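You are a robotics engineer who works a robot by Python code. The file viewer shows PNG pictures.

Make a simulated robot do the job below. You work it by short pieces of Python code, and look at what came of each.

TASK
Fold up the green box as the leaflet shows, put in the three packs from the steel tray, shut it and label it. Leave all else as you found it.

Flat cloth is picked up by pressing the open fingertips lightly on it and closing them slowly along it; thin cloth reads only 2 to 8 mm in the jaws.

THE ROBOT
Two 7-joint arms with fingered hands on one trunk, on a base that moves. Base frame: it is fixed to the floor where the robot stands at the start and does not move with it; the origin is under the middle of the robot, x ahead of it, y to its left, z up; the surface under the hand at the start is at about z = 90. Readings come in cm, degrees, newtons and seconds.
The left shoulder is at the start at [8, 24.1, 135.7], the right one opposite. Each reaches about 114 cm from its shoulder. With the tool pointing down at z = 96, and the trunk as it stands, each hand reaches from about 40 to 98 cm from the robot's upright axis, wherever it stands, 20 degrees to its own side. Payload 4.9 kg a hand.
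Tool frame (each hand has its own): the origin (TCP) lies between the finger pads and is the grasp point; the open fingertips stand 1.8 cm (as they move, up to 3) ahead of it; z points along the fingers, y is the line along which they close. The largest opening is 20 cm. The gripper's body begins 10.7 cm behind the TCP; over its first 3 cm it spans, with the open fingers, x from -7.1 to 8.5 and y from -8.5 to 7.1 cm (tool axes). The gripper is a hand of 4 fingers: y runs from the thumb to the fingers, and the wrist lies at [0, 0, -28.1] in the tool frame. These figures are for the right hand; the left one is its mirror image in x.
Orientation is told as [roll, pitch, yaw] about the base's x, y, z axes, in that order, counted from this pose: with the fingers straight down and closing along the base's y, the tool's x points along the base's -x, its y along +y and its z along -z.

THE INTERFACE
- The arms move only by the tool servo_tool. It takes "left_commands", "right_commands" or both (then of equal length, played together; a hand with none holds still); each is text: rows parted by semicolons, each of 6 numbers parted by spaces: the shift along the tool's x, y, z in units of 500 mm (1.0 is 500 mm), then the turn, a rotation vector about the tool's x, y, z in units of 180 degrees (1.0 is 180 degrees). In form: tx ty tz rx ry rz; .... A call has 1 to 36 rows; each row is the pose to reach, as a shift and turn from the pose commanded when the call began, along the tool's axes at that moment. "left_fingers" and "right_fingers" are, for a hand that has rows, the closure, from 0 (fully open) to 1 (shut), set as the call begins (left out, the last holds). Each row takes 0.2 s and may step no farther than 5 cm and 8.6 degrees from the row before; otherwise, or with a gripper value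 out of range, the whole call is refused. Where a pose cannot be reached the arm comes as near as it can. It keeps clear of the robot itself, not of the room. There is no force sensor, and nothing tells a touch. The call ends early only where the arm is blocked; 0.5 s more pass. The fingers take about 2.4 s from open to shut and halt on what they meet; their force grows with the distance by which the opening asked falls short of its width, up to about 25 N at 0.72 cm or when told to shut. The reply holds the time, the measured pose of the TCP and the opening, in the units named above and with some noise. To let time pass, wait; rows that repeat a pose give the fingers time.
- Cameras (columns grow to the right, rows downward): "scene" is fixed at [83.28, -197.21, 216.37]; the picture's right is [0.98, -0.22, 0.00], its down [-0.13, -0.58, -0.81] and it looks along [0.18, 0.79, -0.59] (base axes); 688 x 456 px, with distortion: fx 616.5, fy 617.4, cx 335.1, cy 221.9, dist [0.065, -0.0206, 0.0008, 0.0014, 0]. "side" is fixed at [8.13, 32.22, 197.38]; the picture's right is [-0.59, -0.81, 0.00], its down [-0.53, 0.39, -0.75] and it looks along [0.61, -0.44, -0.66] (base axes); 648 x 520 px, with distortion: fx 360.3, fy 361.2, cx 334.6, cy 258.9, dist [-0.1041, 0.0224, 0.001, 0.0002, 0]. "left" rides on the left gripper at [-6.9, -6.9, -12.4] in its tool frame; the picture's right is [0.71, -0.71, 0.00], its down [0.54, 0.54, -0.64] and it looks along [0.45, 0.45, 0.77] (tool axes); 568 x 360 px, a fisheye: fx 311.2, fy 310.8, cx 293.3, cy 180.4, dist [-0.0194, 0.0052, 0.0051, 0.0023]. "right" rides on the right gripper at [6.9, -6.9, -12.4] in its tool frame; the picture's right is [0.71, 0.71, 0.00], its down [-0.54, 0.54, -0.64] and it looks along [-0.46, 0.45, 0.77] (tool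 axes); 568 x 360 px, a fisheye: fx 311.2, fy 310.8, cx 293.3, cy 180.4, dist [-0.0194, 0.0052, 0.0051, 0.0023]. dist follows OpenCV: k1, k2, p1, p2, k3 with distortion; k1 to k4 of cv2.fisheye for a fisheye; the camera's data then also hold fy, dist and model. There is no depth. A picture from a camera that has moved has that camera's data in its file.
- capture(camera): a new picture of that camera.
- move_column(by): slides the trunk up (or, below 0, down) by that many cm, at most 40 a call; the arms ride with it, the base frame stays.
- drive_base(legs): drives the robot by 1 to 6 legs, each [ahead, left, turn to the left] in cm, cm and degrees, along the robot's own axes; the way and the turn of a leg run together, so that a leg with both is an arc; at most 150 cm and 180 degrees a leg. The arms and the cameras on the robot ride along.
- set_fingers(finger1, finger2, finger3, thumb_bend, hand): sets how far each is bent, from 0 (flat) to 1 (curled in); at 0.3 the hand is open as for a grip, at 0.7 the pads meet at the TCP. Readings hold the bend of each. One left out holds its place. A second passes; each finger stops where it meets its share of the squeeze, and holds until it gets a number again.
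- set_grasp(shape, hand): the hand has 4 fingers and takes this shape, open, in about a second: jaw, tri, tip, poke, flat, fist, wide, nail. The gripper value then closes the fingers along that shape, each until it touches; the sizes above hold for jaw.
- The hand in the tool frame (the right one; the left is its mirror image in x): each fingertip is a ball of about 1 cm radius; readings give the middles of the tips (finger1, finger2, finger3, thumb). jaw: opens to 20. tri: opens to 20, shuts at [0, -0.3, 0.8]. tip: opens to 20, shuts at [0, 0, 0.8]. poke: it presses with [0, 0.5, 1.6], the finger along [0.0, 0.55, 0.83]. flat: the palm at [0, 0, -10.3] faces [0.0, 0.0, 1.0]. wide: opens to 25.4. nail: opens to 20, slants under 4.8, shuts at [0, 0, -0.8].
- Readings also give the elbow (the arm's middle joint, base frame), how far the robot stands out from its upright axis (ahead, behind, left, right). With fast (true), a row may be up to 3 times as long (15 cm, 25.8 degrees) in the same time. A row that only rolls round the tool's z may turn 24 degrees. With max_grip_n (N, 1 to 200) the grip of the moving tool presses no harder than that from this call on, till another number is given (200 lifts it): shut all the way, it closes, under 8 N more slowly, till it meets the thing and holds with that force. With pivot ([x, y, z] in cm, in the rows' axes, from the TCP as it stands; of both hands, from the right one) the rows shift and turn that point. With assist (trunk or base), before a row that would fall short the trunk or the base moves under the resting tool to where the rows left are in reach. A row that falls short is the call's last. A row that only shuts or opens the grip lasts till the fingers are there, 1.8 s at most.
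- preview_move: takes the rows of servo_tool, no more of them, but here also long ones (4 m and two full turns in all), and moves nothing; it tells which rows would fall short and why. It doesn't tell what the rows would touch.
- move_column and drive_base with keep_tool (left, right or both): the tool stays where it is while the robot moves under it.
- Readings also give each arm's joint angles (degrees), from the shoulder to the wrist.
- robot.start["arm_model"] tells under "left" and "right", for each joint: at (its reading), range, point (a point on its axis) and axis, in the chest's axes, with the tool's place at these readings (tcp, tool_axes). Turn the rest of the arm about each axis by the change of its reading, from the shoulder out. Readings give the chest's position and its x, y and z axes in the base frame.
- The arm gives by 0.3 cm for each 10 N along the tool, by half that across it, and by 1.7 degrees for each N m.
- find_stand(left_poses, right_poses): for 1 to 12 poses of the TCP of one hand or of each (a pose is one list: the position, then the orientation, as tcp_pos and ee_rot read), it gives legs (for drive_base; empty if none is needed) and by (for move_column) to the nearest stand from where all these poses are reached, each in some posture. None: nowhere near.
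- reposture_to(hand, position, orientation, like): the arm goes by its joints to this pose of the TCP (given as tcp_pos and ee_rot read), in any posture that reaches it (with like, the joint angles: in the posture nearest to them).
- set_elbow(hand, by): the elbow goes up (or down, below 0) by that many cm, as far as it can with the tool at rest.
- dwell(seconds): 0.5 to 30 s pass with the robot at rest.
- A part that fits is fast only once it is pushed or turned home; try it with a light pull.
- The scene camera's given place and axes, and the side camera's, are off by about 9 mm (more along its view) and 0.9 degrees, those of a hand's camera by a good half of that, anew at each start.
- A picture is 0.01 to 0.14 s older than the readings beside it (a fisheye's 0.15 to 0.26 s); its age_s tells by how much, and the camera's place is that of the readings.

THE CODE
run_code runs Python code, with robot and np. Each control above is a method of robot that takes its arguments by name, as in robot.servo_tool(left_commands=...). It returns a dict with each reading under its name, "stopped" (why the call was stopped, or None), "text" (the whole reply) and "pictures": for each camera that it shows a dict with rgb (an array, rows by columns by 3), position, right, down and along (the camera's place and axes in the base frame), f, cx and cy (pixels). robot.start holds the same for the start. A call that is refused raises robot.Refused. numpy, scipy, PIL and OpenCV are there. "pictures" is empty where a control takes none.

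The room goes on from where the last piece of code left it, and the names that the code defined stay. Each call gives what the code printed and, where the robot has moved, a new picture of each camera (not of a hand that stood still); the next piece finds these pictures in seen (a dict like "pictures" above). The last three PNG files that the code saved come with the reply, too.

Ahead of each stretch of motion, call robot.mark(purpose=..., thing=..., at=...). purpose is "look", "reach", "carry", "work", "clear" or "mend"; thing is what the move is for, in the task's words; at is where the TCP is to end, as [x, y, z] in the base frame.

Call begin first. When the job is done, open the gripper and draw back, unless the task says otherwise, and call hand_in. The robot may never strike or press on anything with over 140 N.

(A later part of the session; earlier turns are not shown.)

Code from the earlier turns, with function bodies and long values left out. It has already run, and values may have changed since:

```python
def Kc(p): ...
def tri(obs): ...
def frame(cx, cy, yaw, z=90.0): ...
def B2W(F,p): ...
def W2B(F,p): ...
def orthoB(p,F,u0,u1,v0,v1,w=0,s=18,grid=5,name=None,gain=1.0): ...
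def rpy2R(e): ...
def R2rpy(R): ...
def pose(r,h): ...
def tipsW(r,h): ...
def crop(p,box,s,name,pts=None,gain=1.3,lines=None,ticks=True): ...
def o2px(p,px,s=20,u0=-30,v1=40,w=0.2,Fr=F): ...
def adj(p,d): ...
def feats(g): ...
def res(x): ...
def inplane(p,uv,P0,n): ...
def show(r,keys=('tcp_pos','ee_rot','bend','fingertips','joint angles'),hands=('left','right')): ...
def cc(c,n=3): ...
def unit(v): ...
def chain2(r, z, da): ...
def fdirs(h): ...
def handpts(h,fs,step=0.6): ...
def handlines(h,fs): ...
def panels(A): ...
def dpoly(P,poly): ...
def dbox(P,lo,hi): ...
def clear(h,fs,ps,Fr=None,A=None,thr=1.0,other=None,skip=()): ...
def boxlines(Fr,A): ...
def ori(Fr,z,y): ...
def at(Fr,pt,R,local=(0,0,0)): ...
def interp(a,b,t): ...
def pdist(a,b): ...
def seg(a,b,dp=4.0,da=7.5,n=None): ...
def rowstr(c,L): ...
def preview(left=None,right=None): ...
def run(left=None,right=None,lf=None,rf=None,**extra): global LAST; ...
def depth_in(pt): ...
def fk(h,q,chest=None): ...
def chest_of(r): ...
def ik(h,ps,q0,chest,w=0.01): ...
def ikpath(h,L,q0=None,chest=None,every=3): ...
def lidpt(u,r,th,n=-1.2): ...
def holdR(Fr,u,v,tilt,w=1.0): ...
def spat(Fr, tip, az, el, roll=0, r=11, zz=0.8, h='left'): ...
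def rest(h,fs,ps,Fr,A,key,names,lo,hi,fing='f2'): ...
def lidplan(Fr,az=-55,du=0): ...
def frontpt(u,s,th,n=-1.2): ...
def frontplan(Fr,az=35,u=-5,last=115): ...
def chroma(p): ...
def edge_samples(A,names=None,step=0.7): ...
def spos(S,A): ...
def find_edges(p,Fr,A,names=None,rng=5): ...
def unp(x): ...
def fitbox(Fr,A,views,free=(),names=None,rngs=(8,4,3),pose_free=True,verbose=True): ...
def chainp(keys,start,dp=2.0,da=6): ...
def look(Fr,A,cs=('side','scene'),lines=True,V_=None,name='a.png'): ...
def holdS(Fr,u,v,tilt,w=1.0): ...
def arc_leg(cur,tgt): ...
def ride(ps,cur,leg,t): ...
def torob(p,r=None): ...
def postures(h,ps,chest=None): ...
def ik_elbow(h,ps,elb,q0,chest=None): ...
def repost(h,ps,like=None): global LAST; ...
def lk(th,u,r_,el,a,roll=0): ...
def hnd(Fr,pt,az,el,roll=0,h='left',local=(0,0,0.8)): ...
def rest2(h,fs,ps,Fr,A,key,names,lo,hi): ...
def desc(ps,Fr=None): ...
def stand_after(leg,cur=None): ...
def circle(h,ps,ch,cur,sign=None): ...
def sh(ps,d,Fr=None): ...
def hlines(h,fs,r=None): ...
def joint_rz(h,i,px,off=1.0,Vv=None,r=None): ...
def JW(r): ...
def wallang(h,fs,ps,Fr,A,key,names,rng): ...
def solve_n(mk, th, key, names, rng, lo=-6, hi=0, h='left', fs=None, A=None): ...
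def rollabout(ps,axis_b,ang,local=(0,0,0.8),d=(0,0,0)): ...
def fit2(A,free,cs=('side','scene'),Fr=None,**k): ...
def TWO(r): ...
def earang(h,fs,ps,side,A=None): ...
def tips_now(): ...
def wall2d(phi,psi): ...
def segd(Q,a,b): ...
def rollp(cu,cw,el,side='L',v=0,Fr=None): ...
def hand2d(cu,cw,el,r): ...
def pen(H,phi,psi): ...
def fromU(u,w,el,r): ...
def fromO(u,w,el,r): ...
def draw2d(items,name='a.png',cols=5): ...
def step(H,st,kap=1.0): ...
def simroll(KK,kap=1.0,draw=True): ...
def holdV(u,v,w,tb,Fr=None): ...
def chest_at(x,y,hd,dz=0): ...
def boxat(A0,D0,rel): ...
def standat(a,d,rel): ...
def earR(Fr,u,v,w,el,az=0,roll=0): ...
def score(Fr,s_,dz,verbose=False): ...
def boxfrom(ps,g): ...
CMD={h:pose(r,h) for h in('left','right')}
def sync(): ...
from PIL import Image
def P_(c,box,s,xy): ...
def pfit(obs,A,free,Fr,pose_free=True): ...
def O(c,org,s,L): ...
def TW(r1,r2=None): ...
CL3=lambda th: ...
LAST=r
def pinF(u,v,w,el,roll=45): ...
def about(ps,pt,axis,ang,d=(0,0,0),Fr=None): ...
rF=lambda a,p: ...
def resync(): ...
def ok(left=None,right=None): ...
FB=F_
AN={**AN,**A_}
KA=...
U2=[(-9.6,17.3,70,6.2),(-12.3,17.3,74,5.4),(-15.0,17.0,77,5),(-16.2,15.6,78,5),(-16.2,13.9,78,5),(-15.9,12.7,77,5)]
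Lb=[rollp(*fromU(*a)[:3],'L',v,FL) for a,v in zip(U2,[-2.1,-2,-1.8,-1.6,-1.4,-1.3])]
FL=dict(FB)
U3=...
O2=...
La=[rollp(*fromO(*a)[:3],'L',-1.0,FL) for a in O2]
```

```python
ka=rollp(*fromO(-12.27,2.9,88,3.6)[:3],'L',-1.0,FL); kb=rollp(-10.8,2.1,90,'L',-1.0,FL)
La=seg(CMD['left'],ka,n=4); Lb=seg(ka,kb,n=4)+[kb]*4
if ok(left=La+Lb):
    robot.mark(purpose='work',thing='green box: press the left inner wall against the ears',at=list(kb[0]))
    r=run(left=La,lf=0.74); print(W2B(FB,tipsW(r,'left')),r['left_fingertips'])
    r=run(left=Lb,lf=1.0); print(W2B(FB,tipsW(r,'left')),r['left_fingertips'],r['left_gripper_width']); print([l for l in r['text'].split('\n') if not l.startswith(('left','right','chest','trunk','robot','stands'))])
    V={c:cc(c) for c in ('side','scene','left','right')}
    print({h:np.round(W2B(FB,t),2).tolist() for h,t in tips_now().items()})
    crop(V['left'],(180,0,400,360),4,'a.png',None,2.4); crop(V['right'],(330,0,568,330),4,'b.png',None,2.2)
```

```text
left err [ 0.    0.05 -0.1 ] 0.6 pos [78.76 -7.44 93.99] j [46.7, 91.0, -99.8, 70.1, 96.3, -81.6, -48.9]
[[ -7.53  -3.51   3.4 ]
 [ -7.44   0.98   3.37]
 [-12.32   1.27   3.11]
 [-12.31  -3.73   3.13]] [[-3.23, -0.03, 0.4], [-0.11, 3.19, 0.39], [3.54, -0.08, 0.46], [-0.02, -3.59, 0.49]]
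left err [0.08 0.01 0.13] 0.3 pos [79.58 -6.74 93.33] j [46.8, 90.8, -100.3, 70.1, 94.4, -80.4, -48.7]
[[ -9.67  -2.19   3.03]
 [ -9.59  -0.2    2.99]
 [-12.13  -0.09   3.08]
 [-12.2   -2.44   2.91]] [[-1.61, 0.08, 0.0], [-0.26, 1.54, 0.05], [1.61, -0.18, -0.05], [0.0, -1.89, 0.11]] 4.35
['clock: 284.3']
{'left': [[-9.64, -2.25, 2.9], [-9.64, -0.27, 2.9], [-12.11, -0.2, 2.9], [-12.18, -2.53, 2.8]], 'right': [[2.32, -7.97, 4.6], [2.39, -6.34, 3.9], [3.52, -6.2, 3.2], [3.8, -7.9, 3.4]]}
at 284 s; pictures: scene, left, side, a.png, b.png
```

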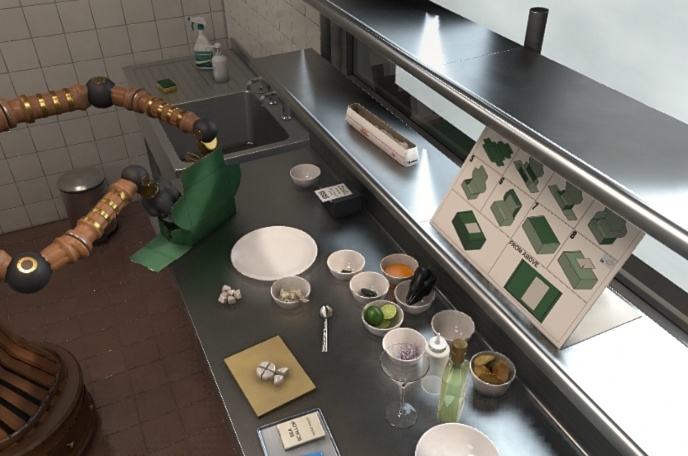

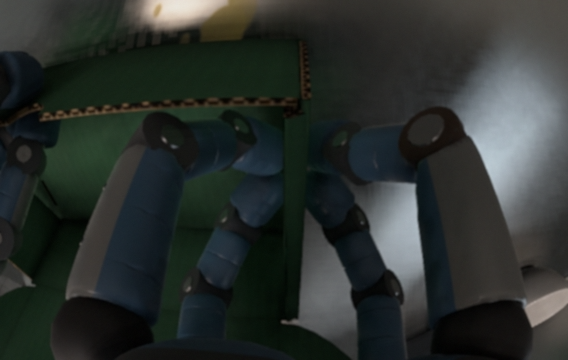

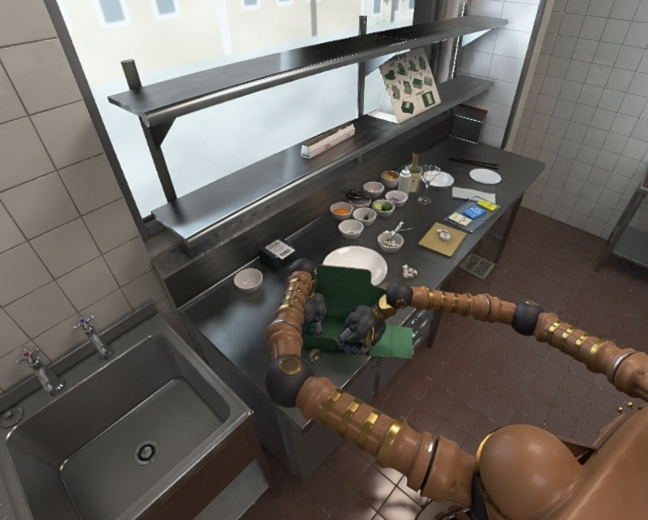

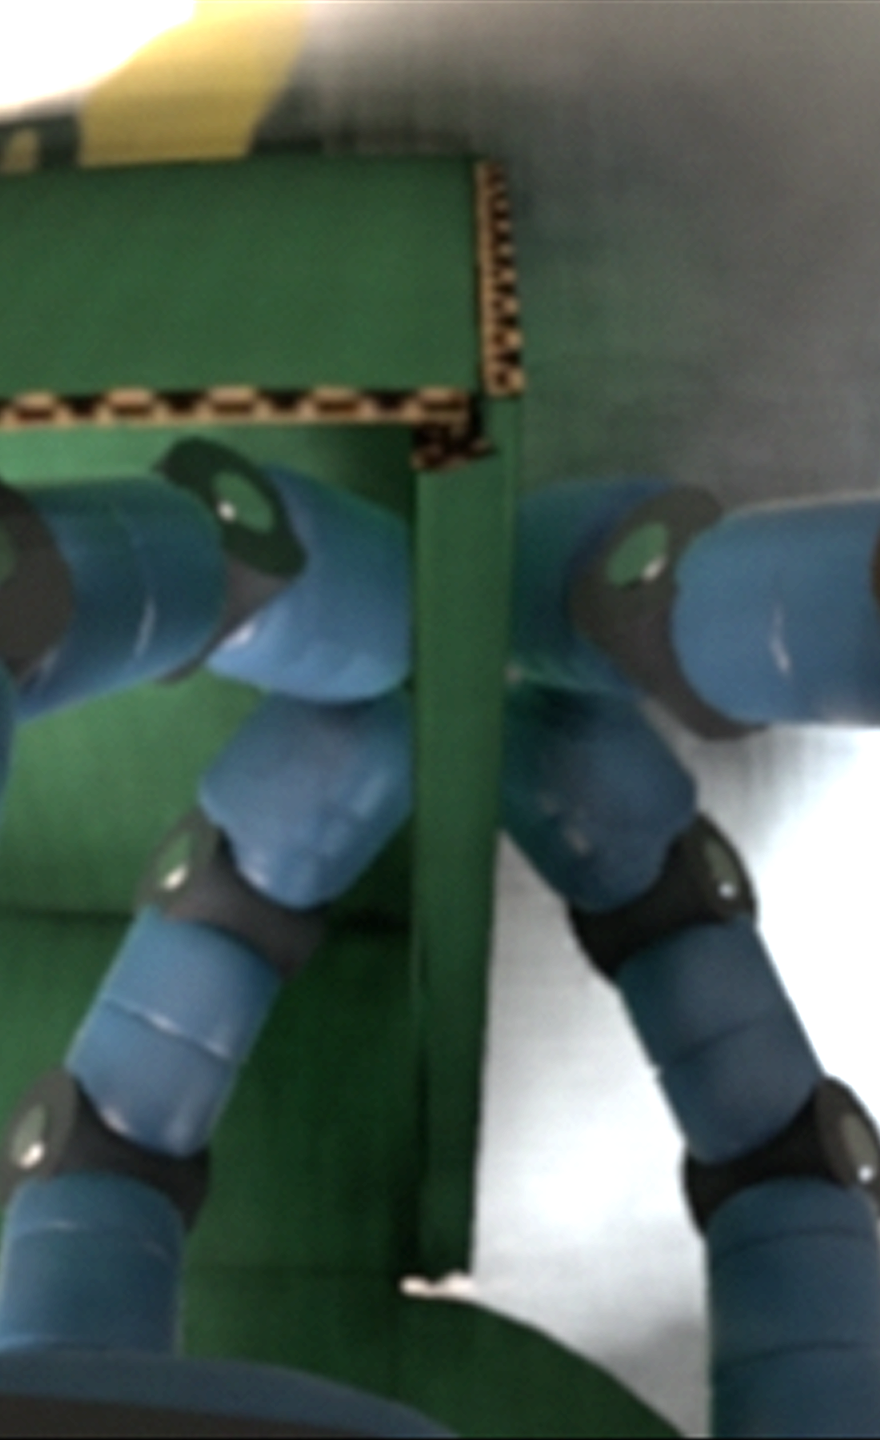

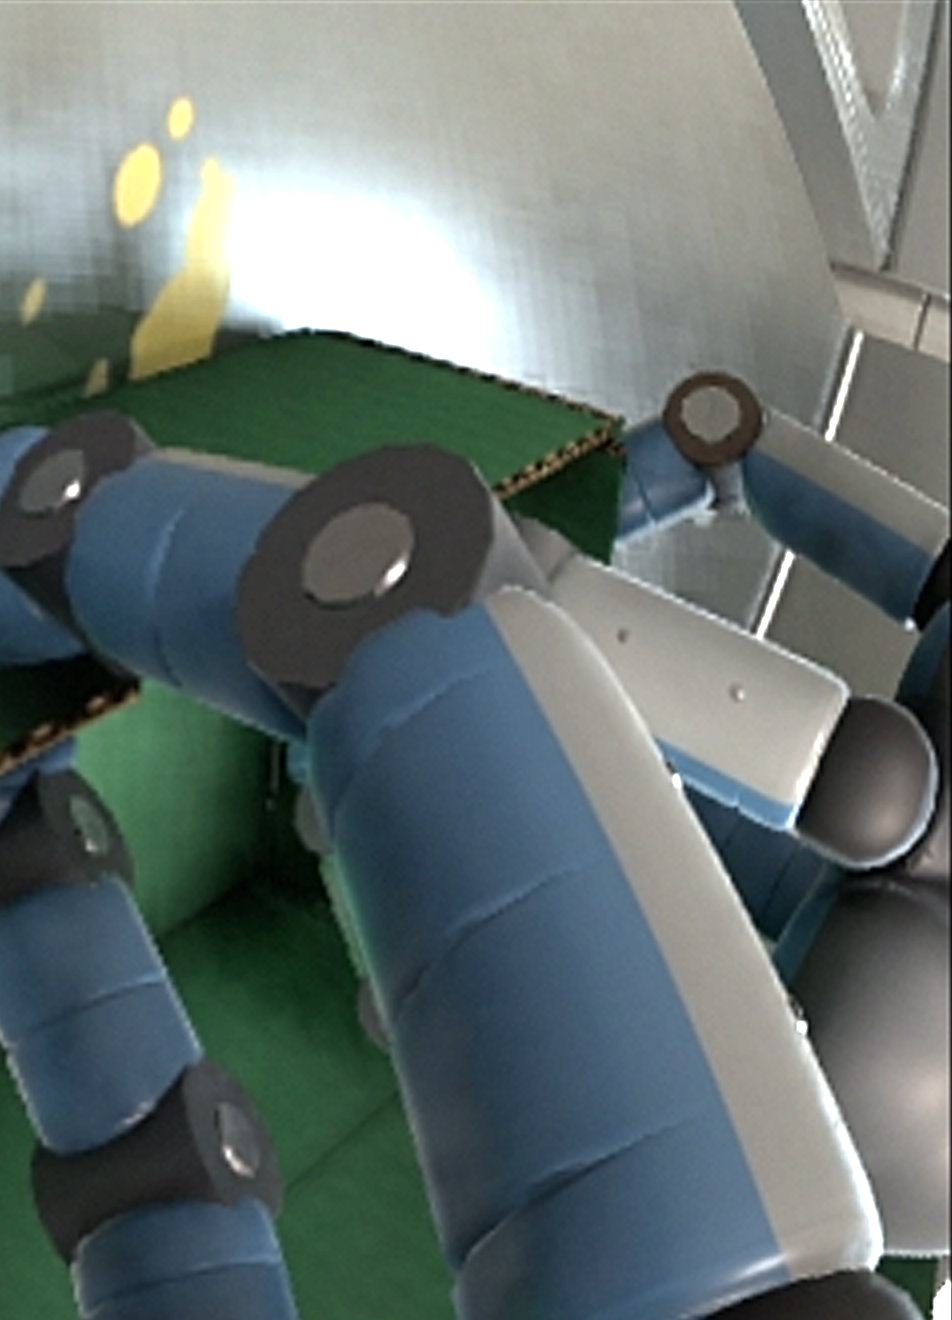

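```python
VL0={c:cc(c,8) for c in('left','right')}
crop(VL0['right'],(370,150,430,240),14,'b.png',None,3.0)
def prs(tip,az,tilt,loc,Fr=None):
    # finger2 (+y) points from the hand's axis towards the tip; az: direction from the tip to the hand, in the box frame
    a,t=np.radians([az,tilt]); d=-np.array([np.cos(a),np.sin(a),0]); z=d*np.sin(t)+np.array([0,0,-1.])*np.cos(t)
    return at(Fr or FB,tip,ori(Fr or FB,z,d),loc)
F2=(14.3,-1.3,-28); fsP=[JW(2),F2,JW(2),JW(2)]; loc=[0,14.3,-1.3]
oL_=('left',[JW(1.7)]*4,pose(LAST,'left'))
A1={**AN,'oL':90,'iL':180,'F':89}
for az in(-40,-50,-60):
    for t in(5,12,18):
        for tip in([-10.55,-6.2,8.6],[-10.55,-6.2,10]):
            p=prs(tip,az,t,loc); print(az,t,tip[2],clear('right',fsP,p,FB,A1,thr=0.6,other=oL_,skip=('sL','oL','iL')),np.round(W2B(FB,p[0]),1))
```

```text
-40 5 8.6 {'F': (0.56, 'f1d'), 'eFL': (0.55, 'f1d'), 'hand': (0.19, 'f1m')} [  0.3 -15.3   6.1]
-40 5 10 {'hand': (-0.54, 'f1m')} [  0.3 -15.3   7.5]
-40 12 8.6 {'F': (0.56, 'f1d'), 'eFL': (0.55, 'f1d'), 'hand': (0.84, 'f1m')} [ -0.  -15.    4.4]
-40 12 10 {'hand': (-0.01, 'f1m')} [ -0.  -15.    5.8]
-40 18 8.6 {'F': (0.56, 'f1d'), 'eFL': (0.55, 'f1d'), 'hand': (1.0, 'f1m')} [ -0.4 -14.7   2.9]
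-40 18 10 {'hand': (0.43, 'f1m')} [ -0.4 -14.7   4.3]
-50 5 8.6 {'F': (0.56, 'f1d'), 'eFL': (0.55, 'f1d'), 'hand': (0.31, 'f1m')} [ -1.5 -17.    6.1]
-50 5 10 {'hand': (-0.41, 'f1m')} [ -1.5 -17.    7.5]
-50 12 8.6 {'F': (0.56, 'f1d'), 'eFL': (0.55, 'f1d'), 'hand': (0.97, 'f1m')} [ -1.7 -16.7   4.4]
-50 12 10 {'hand': (0.1, 'f1m')} [ -1.7 -16.7   5.8]
-50 18 8.6 {'F': (0.56, 'f1d'), 'eFL': (0.55, 'f1d'), 'hand': (1.34, 'f1m')} [ -2.1 -16.3   2.9]
-50 18 10 {'hand': (0.53, 'f1m')} [ -2.1 -16.3   4.3]
-60 5 8.6 {'F': (0.56, 'f1d'), 'eFL': (0.55, 'f1d'), 'hand': (0.14, 'f1p')} [ -3.5 -18.4   6.1]
-60 5 10 {'hand': (-0.27, 'f1m')} [ -3.5 -18.4   7.5]
-60 12 8.6 {'F': (0.56, 'f1d'), 'eFL': (0.55, 'f1d'), 'hand': (0.53, 'f1p')} [ -3.7 -18.1   4.4]
-60 12 10 {'hand': (0.03, 'f1p')} [ -3.7 -18.1   5.8]
-60 18 8.6 {'F': (0.56, 'f1d'), 'eFL': (0.55, 'f1d'), 'hand': (0.95, 'f1p')} [ -4.  -17.6   2.9]
-60 18 10 {'hand': (0.26, 'f1p')} [ -4.  -17.6   4.3]
at 284 s; pictures: b.png
```

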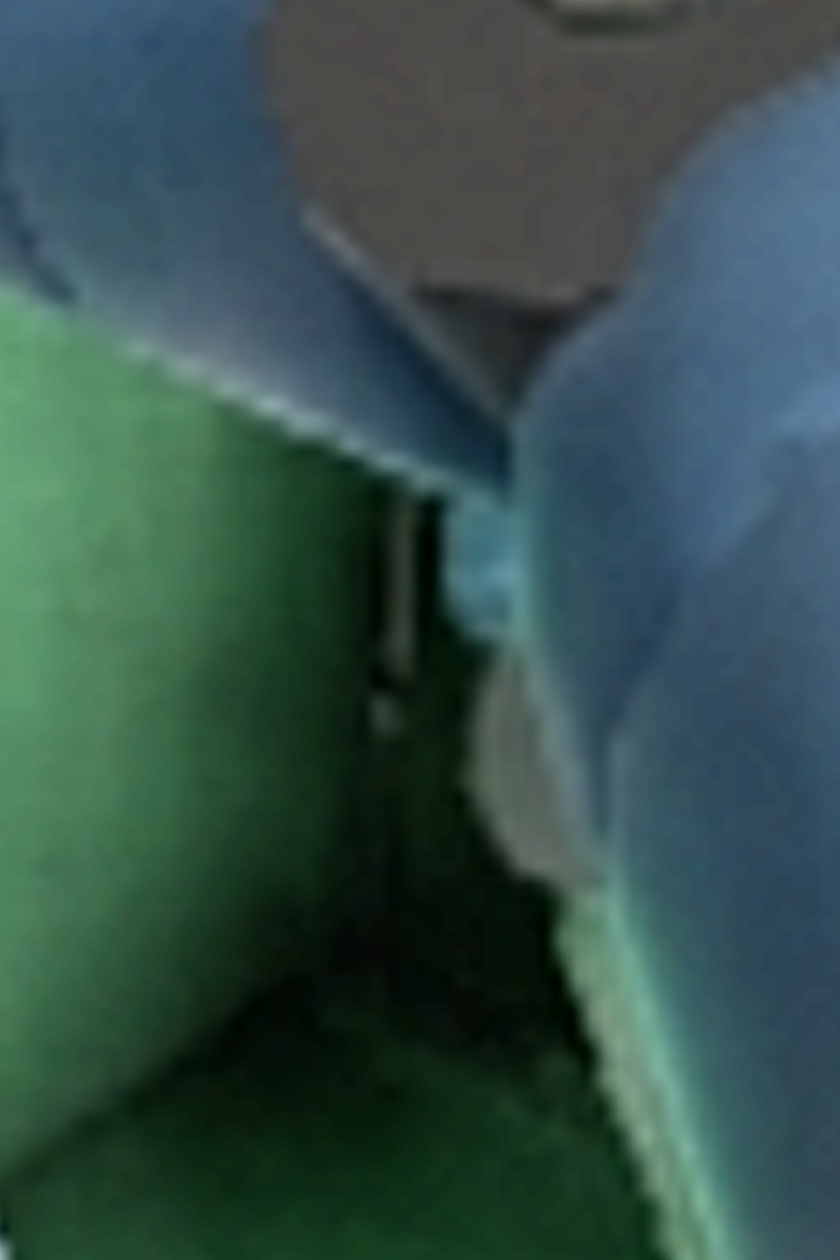

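```python
kb=CMD['left']; ims=[crop(VL0['right'],(375,160,420,230),12,None,None,3.2)]; ims2=[crop(VL0['left'],(270,85,325,135),10,None,None,2.6)]
robot.mark(purpose='work',thing='green box: press the left tabs into their slots',at=list(sh(kb,[0,0,-1.6])[0]))
r=run(left=[sh(kb,[0,0,-d]) for d in(0.4,0.8,1.2,1.6)]); print(W2B(FB,tipsW(r,'left')),r['left_fingertips'],[l for l in r['text'].split('\n') if not l.startswith(('left','right','chest','trunk','robot','stands'))])
V1={c:cc(c,8) for c in('left','right')}
ims.append(crop(V1['right'],(375,160,420,230),12,None,None,3.2)); ims2.append(crop(V1['left'],(270,85,325,135),10,None,None,2.6))
Image.fromarray(np.hstack(ims)).save('b.png'); Image.fromarray(np.hstack(ims2)).save('a.png')
```

```text
left err [ 0.05 -0.03  0.93] 0.3 pos [79.55 -6.78 92.53] j [46.3, 90.6, -101.4, 69.2, 94.8, -79.5, -49.3]
[[ -9.64  -1.87   2.45]
 [ -9.71  -0.4    2.41]
 [-12.05  -0.54   2.54]
 [-11.99  -2.3    2.26]] [[-1.38, 0.29, -0.22], [-0.29, 1.28, -0.18], [1.26, -0.48, -0.31], [-0.03, -1.68, -0.04]] ['clock: 285.6']
at 286 s; pictures: scene, left, side, b.png, a.png
```

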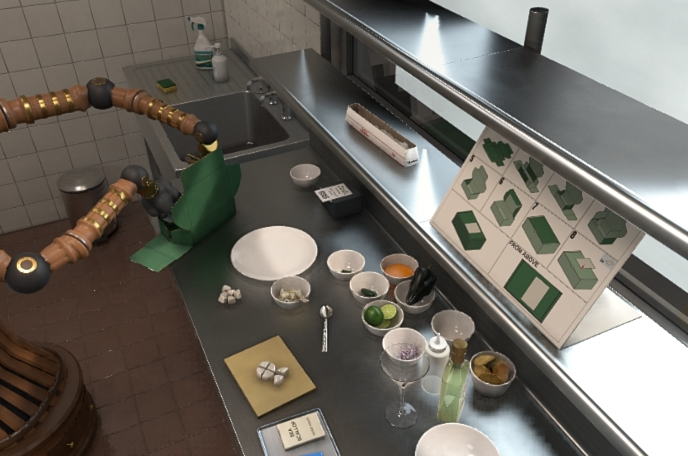

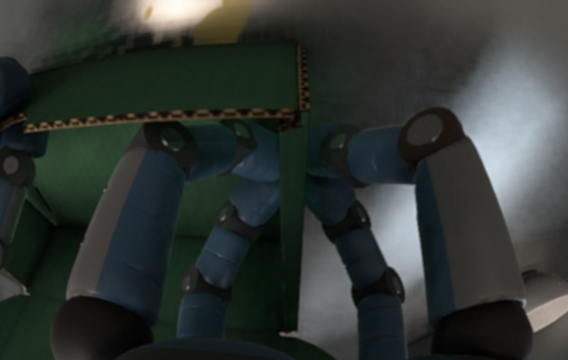

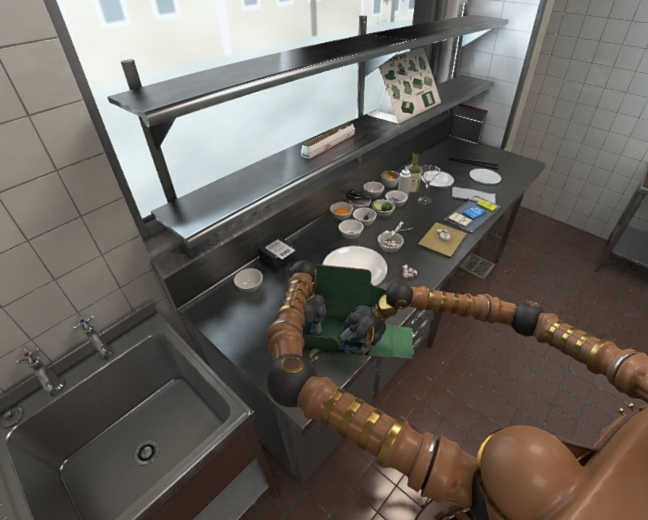

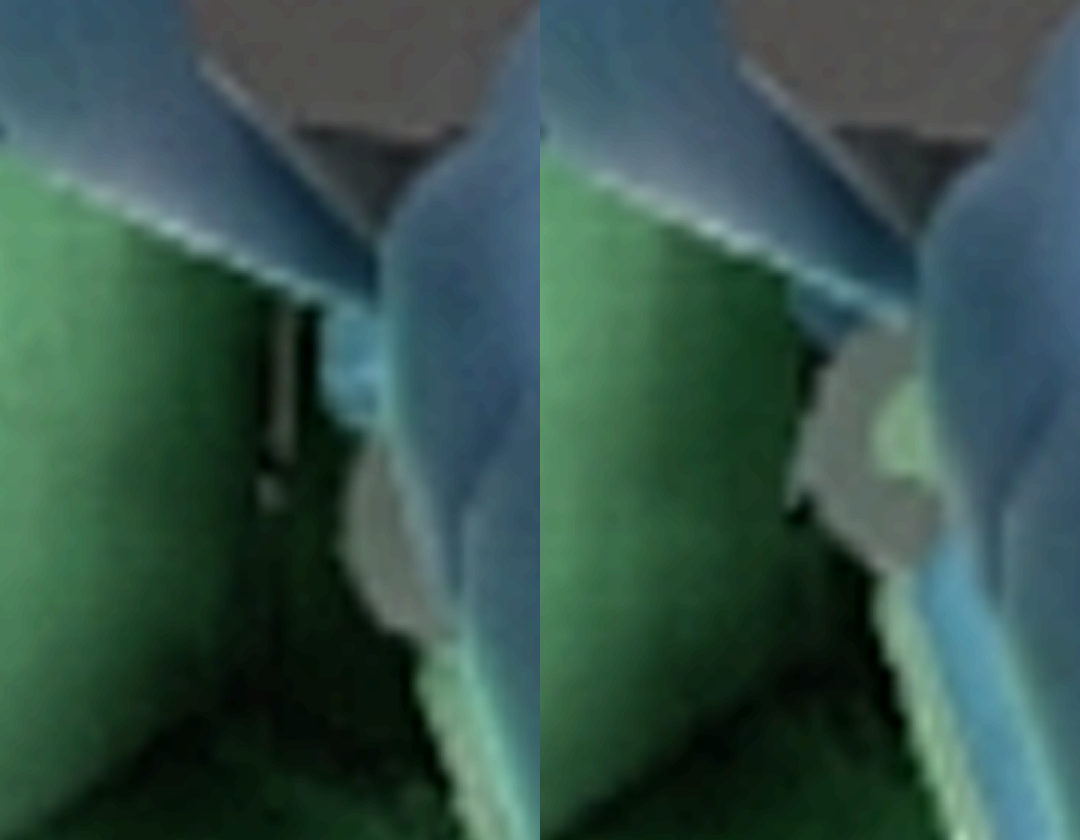

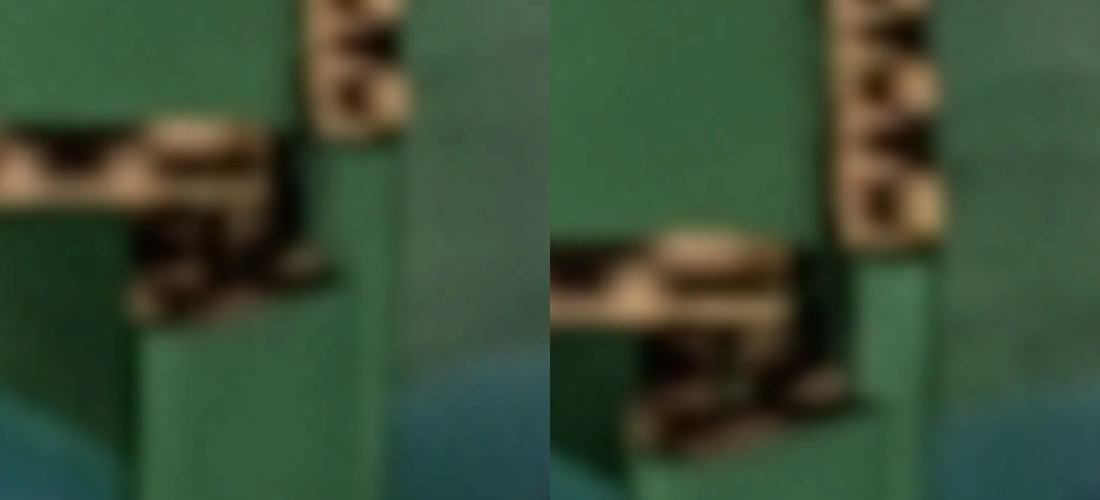

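```python
c0=CMD['right']; up=lambda d:(c0[0]-c0[1][:,2]*d*0.6+np.array([0,0,d*0.5]),c0[1])
stage=prs([-6.6,-10.9,10.0],-50,16,loc)
k1=up(6.8); k2=interp(k1,stage,0.45); k2=(B2W(FB,[4.2,-14.0,11.0]),k2[1]); k3=interp(k1,stage,0.8); k3=(B2W(FB,[2.9,-18.6,8.2]),k3[1])
La=[c0,up(0.8),up(2.5),up(4.6),k1]+chainp([k2,k3],k1,dp=3.0,da=7); Lb=seg(k3,stage,n=6)
print(desc(k1),desc(k2),desc(k3),desc(stage))
oL_=('left',[JW(1.7)]*4,pose(LAST,'left'))
for p in La[2:]: print(clear('right',[JW(3.6)]*4,p,FB,A1,thr=0.6,other=oL_),end='')
print(clear('right',fsP,stage,FB,A1,thr=0.6,other=oL_))
fin=prs([-10.55,-6.2,7.6],-50,16,loc)
if ok(right=La+Lb+seg(stage,fin)):
    robot.mark(purpose='reach',thing='green box: top of the left wall',at=list(fin[0]))
    r=run(right=La,rf=0.74)
    r=robot.set_fingers(finger1=0.65,finger2=0.1,finger3=0.65,thumb_bend=0.66,hand='right'); print(r['right_bend'])
    r=run(right=Lb); print(r['right_bend'],r['right_fingertips'],W2B(FB,tipsW(r,'right')),W2B(FB,tipsW(r,'left')))
    V={c:cc(c) for c in ('side','scene','left','right')}
    crop(V['left'],(0,0,568,360),2.5,'a.png',None,2.2,boxlines(FB,A1)); crop(V['right'],(0,0,568,360),2.5,'b.png',None,2.0,boxlines(FB,A1))
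```

```text
tip [ 5.2 -6.3 10.3] az -168 el 56 y [-0.57  0.78  0.26] tip [  3.9 -14.   10.3] az 176 el 67 y [-0.59  0.76  0.27] tip [  2.7 -18.5   7.4] az 151 el 73 y [-0.61  0.74  0.28] tip [  1.9 -21.    4. ] az 130 el 74 y [-0.62  0.74  0.28]
{}{}{}{'F': (0.5, 'f2d')}{}{}{}{}{'hand': (3.63, 'f1d')}
right err [0.09 0.18 0.12] 0.3 pos [57.56 -3.91 98.62] j [-15.7, 77.7, -77.7, 78.2, 60.6, -89.4, 76.5]
[0.65, 0.41, 0.65, 0.66]
right err [-0.01 -0.01  0.06] 0.2 pos [56.29 -1.66 95.17] j [-21.9, 77.8, -80.9, 71.7, 59.6, -91.2, 77.5]
[0.65, 0.11, 0.65, 0.66] [[2.23, -0.02, 0.8], [0.09, 13.78, -0.9], [-2.28, 0.05, 0.82], [0.03, -1.96, 0.8]] [[  0.19 -22.44   4.09]
 [ -6.45 -11.3    9.53]
 [  3.58 -19.47   4.1 ]
 [  3.07 -22.44   3.56]] [[ -9.65  -1.88   2.43]
 [ -9.71  -0.41   2.39]
 [-12.09  -0.54   2.58]
 [-11.99  -2.31   2.24]]
at 292 s; pictures: scene, right, side, a.png, b.png
```

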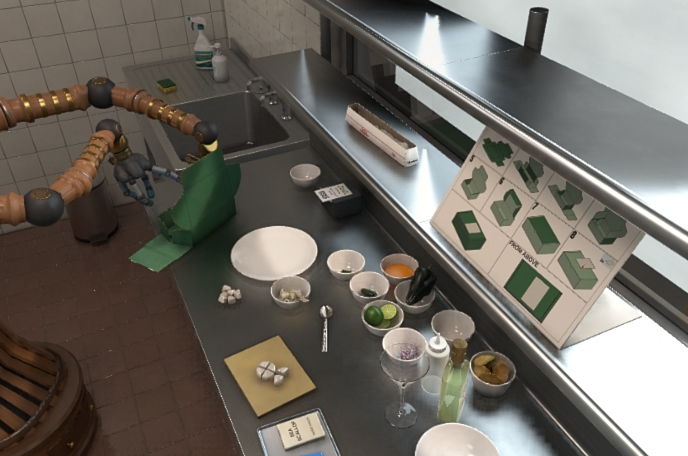

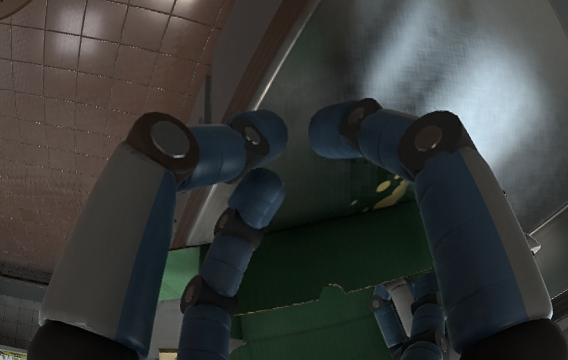

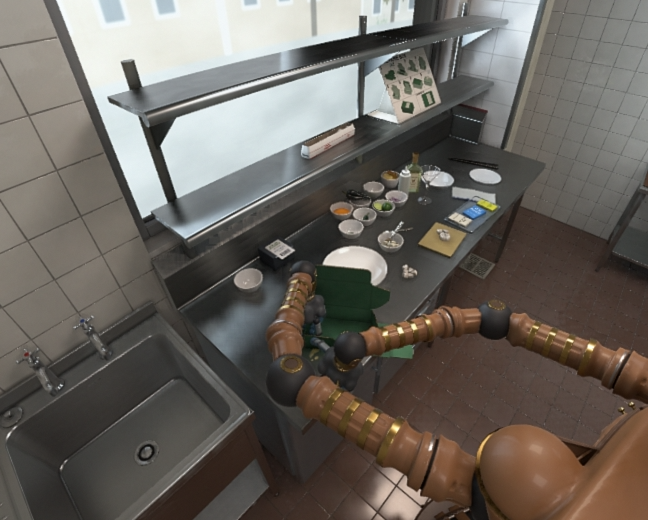

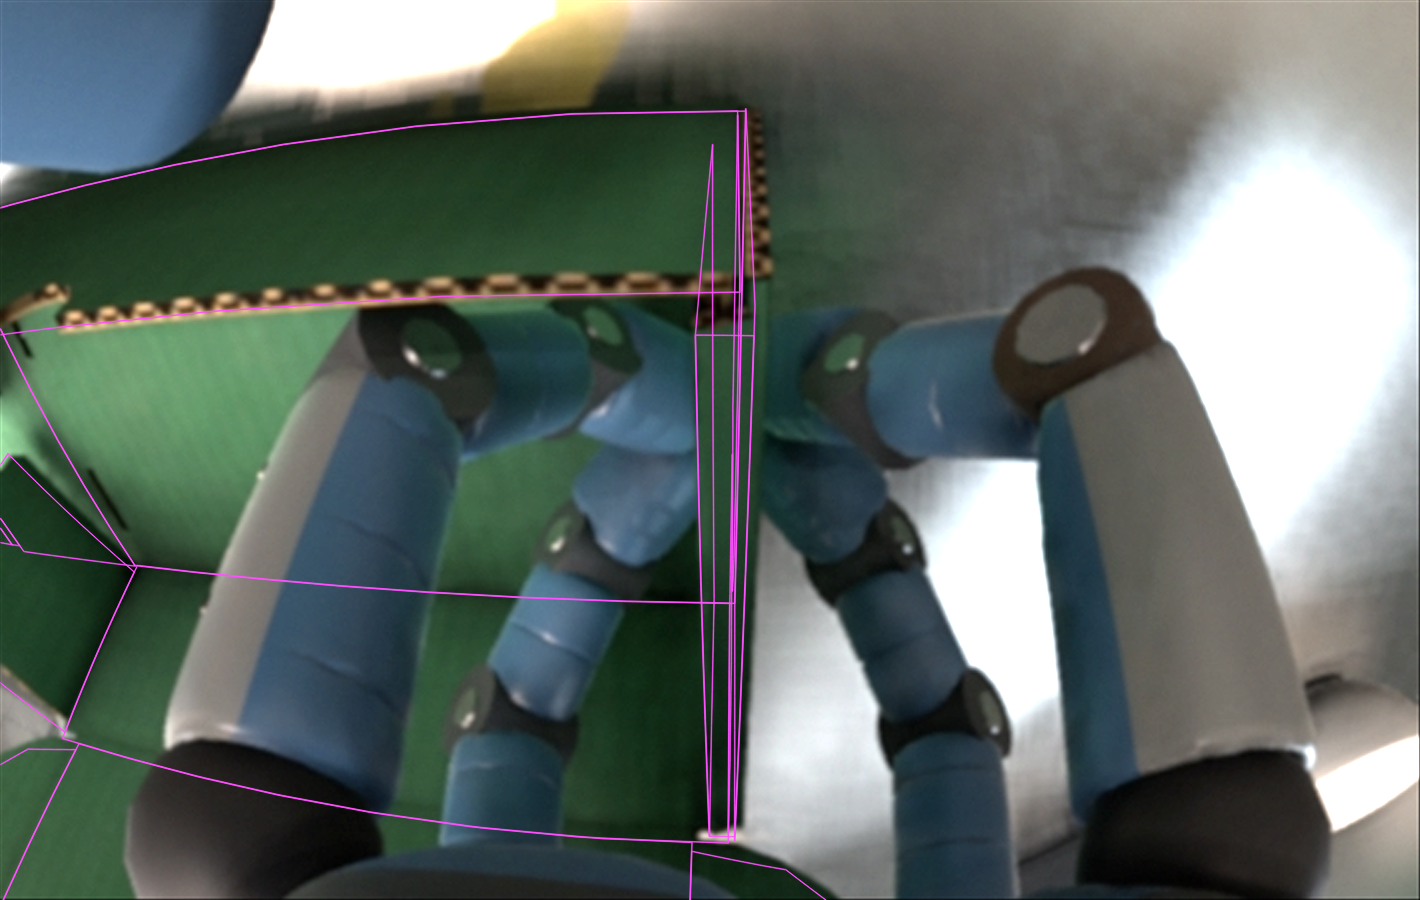

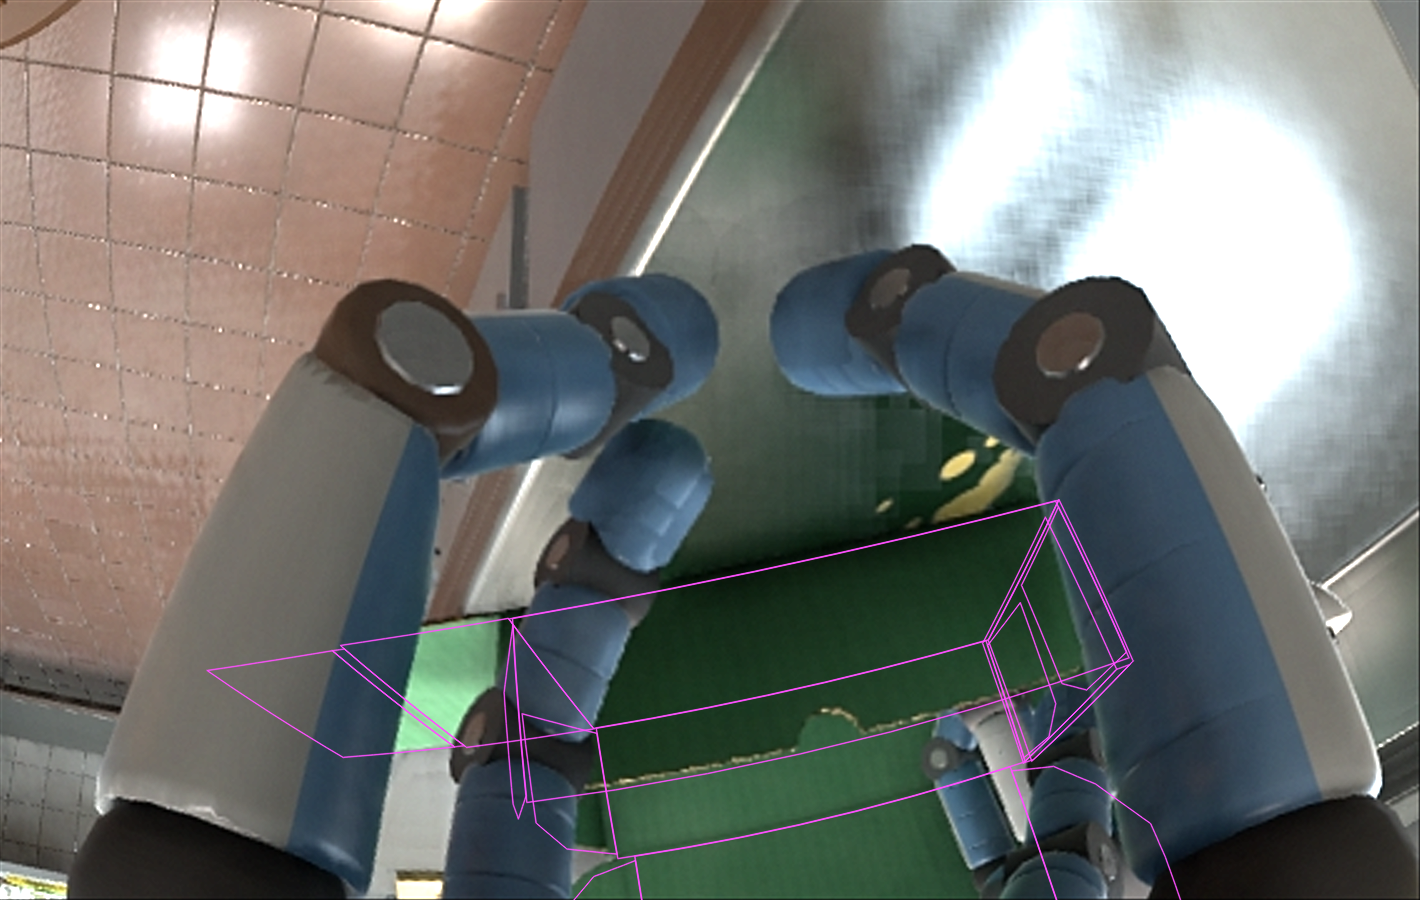

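```python
loc=[0.09,13.78,-0.9]
P=lambda w,t,u=-10.62,v=-6.2:prs([u,v,w],-50,t,loc)
La=[P(9.6,16,-8.0,-9.3),P(9.5,16,-9.3,-7.7),P(9.4,15.5,-10.2,-6.7),P(9.3,15),P(8.9,15),P(8.4,14),P(7.9,13),P(7.4,12.3)]
oL_=('left',[JW(1.4)]*4,pose(LAST,'left'))
print([clear('right',[JW(2),(13.8,-0.9,-24),JW(2),JW(2)],p,FB,A1,thr=0.5,other=oL_,skip=('sL','oL','iL','eFL')) for p in La[:5]])
if ok(right=La):
    robot.mark(purpose='work',thing='green box: press the left tabs into their slots',at=list(La[-1][0]))
    r=run(right=La); print(r['right_fingertips'][1],W2B(FB,tipsW(r,'right'))[1],W2B(FB,tipsW(r,'left')),[l for l in r['text'].split('\n') if not l.startswith(('left','right','chest','trunk','robot','stands'))])
    V={c:cc(c,5) for c in ('left','right')}
    crop(V['left'],(150,0,420,250),5,'a.png',None,2.4); crop(V['right'],(280,180,568,360),4,'b.png',None,2.2)
```

```text
[{'hand': (2.23, 'f1d')}, {'hand': (1.32, 'f1m')}, {'hand': (0.39, 'f1m')}, {'hand': (-0.05, 'f1m')}, {'hand': (0.19, 'f1m')}]
right err [0.11 0.16 0.34] 1.3 pos [62.68 -2.07 94.23] j [-26.7, 78.4, -77.6, 54.3, 60.8, -87.1, 65.7]
[0.01, 14.02, -1.08] [-10.84  -6.14   8.28] [[ -9.65  -1.88   2.42]
 [ -9.72  -0.41   2.39]
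 [-12.1   -0.55   2.57]
 [-12.    -2.32   2.23]] ['clock: 294.2']
at 294 s; pictures: scene, right, side, a.png, b.png
```

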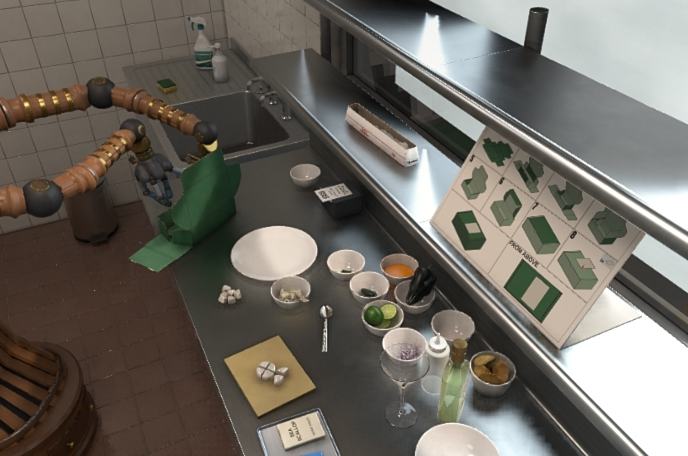

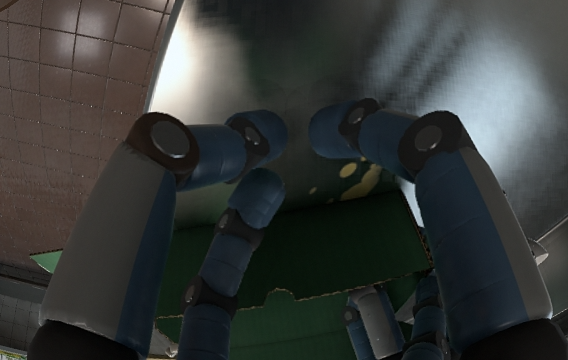

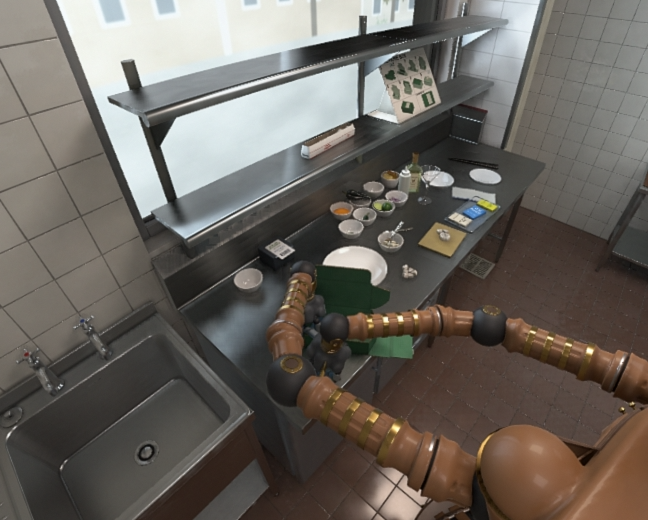

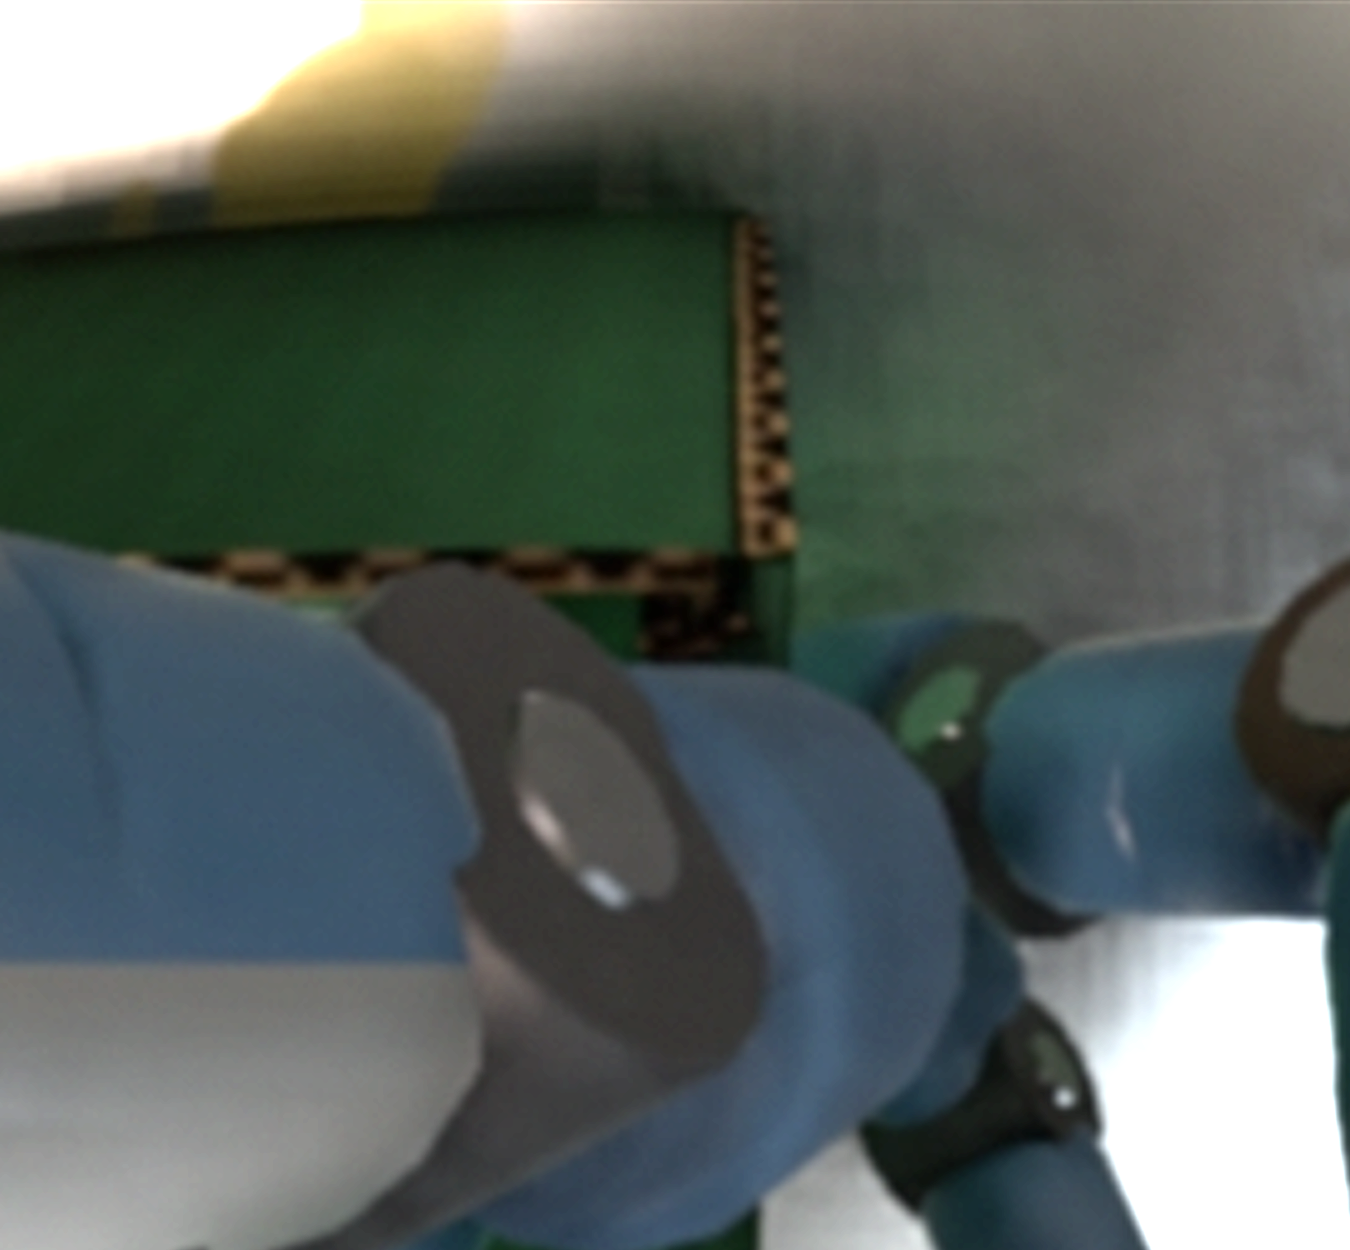

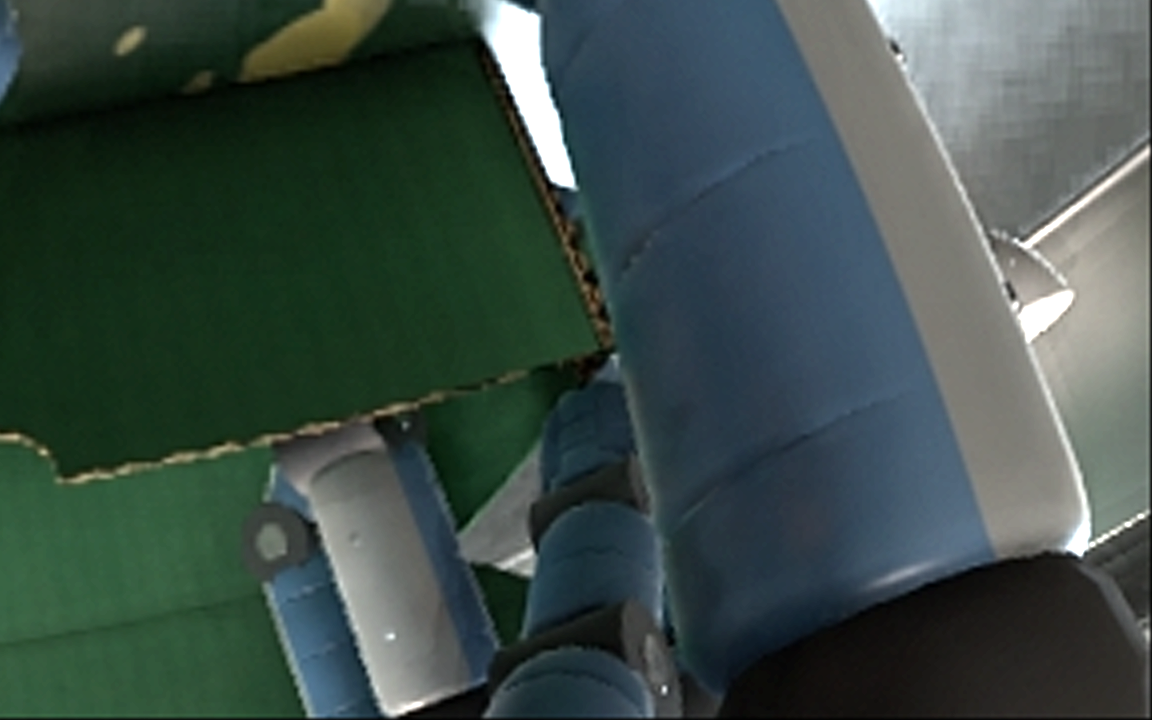

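```python
La=[P(6.95,11.4,-10.52,-6.3),P(6.5,10.5,-10.42,-6.4),P(6.1,9.7,-10.33,-6.5)]
if ok(right=La):
    r=run(right=La); print(r['right_fingertips'][1],W2B(FB,tipsW(r,'right')),W2B(FB,tipsW(r,'left')),pose(r,'left')[0]-CMD['left'][0],[l for l in r['text'].split('\n') if not l.startswith(('left','right','chest','trunk','robot','stands'))])
    V2={c:cc(c,8) for c in ('left','right')}
    Image.fromarray(np.hstack([crop(v['left'],(265,95,325,145),10,None,None,g) for v,g in((V1,2.6),(V,3.6),(V2,3.6))])).save('a.png'); crop(V2['right'],(280,180,568,360),4,'b.png',None,2.2)
```

```text
right err [0.26 0.04 0.63] 3.0 pos [62.26 -2.17 93.82] j [-26.7, 78.9, -79.0, 54.0, 62.9, -86.8, 65.5]
[0.11, 14.7, -1.61] [[ -3.64 -17.91   2.74]
 [-11.02  -6.02   8.32]
 [ -0.26 -14.92   2.73]
 [ -0.74 -17.92   2.31]] [[ -9.63  -1.91   2.31]
 [ -9.72  -0.41   2.36]
 [-12.1   -0.55   2.55]
 [-12.    -2.32   2.21]] [ 0.05 -0.01  0.88] ['clock: 295.2']
at 295 s; pictures: scene, right, side, a.png, b.png
```

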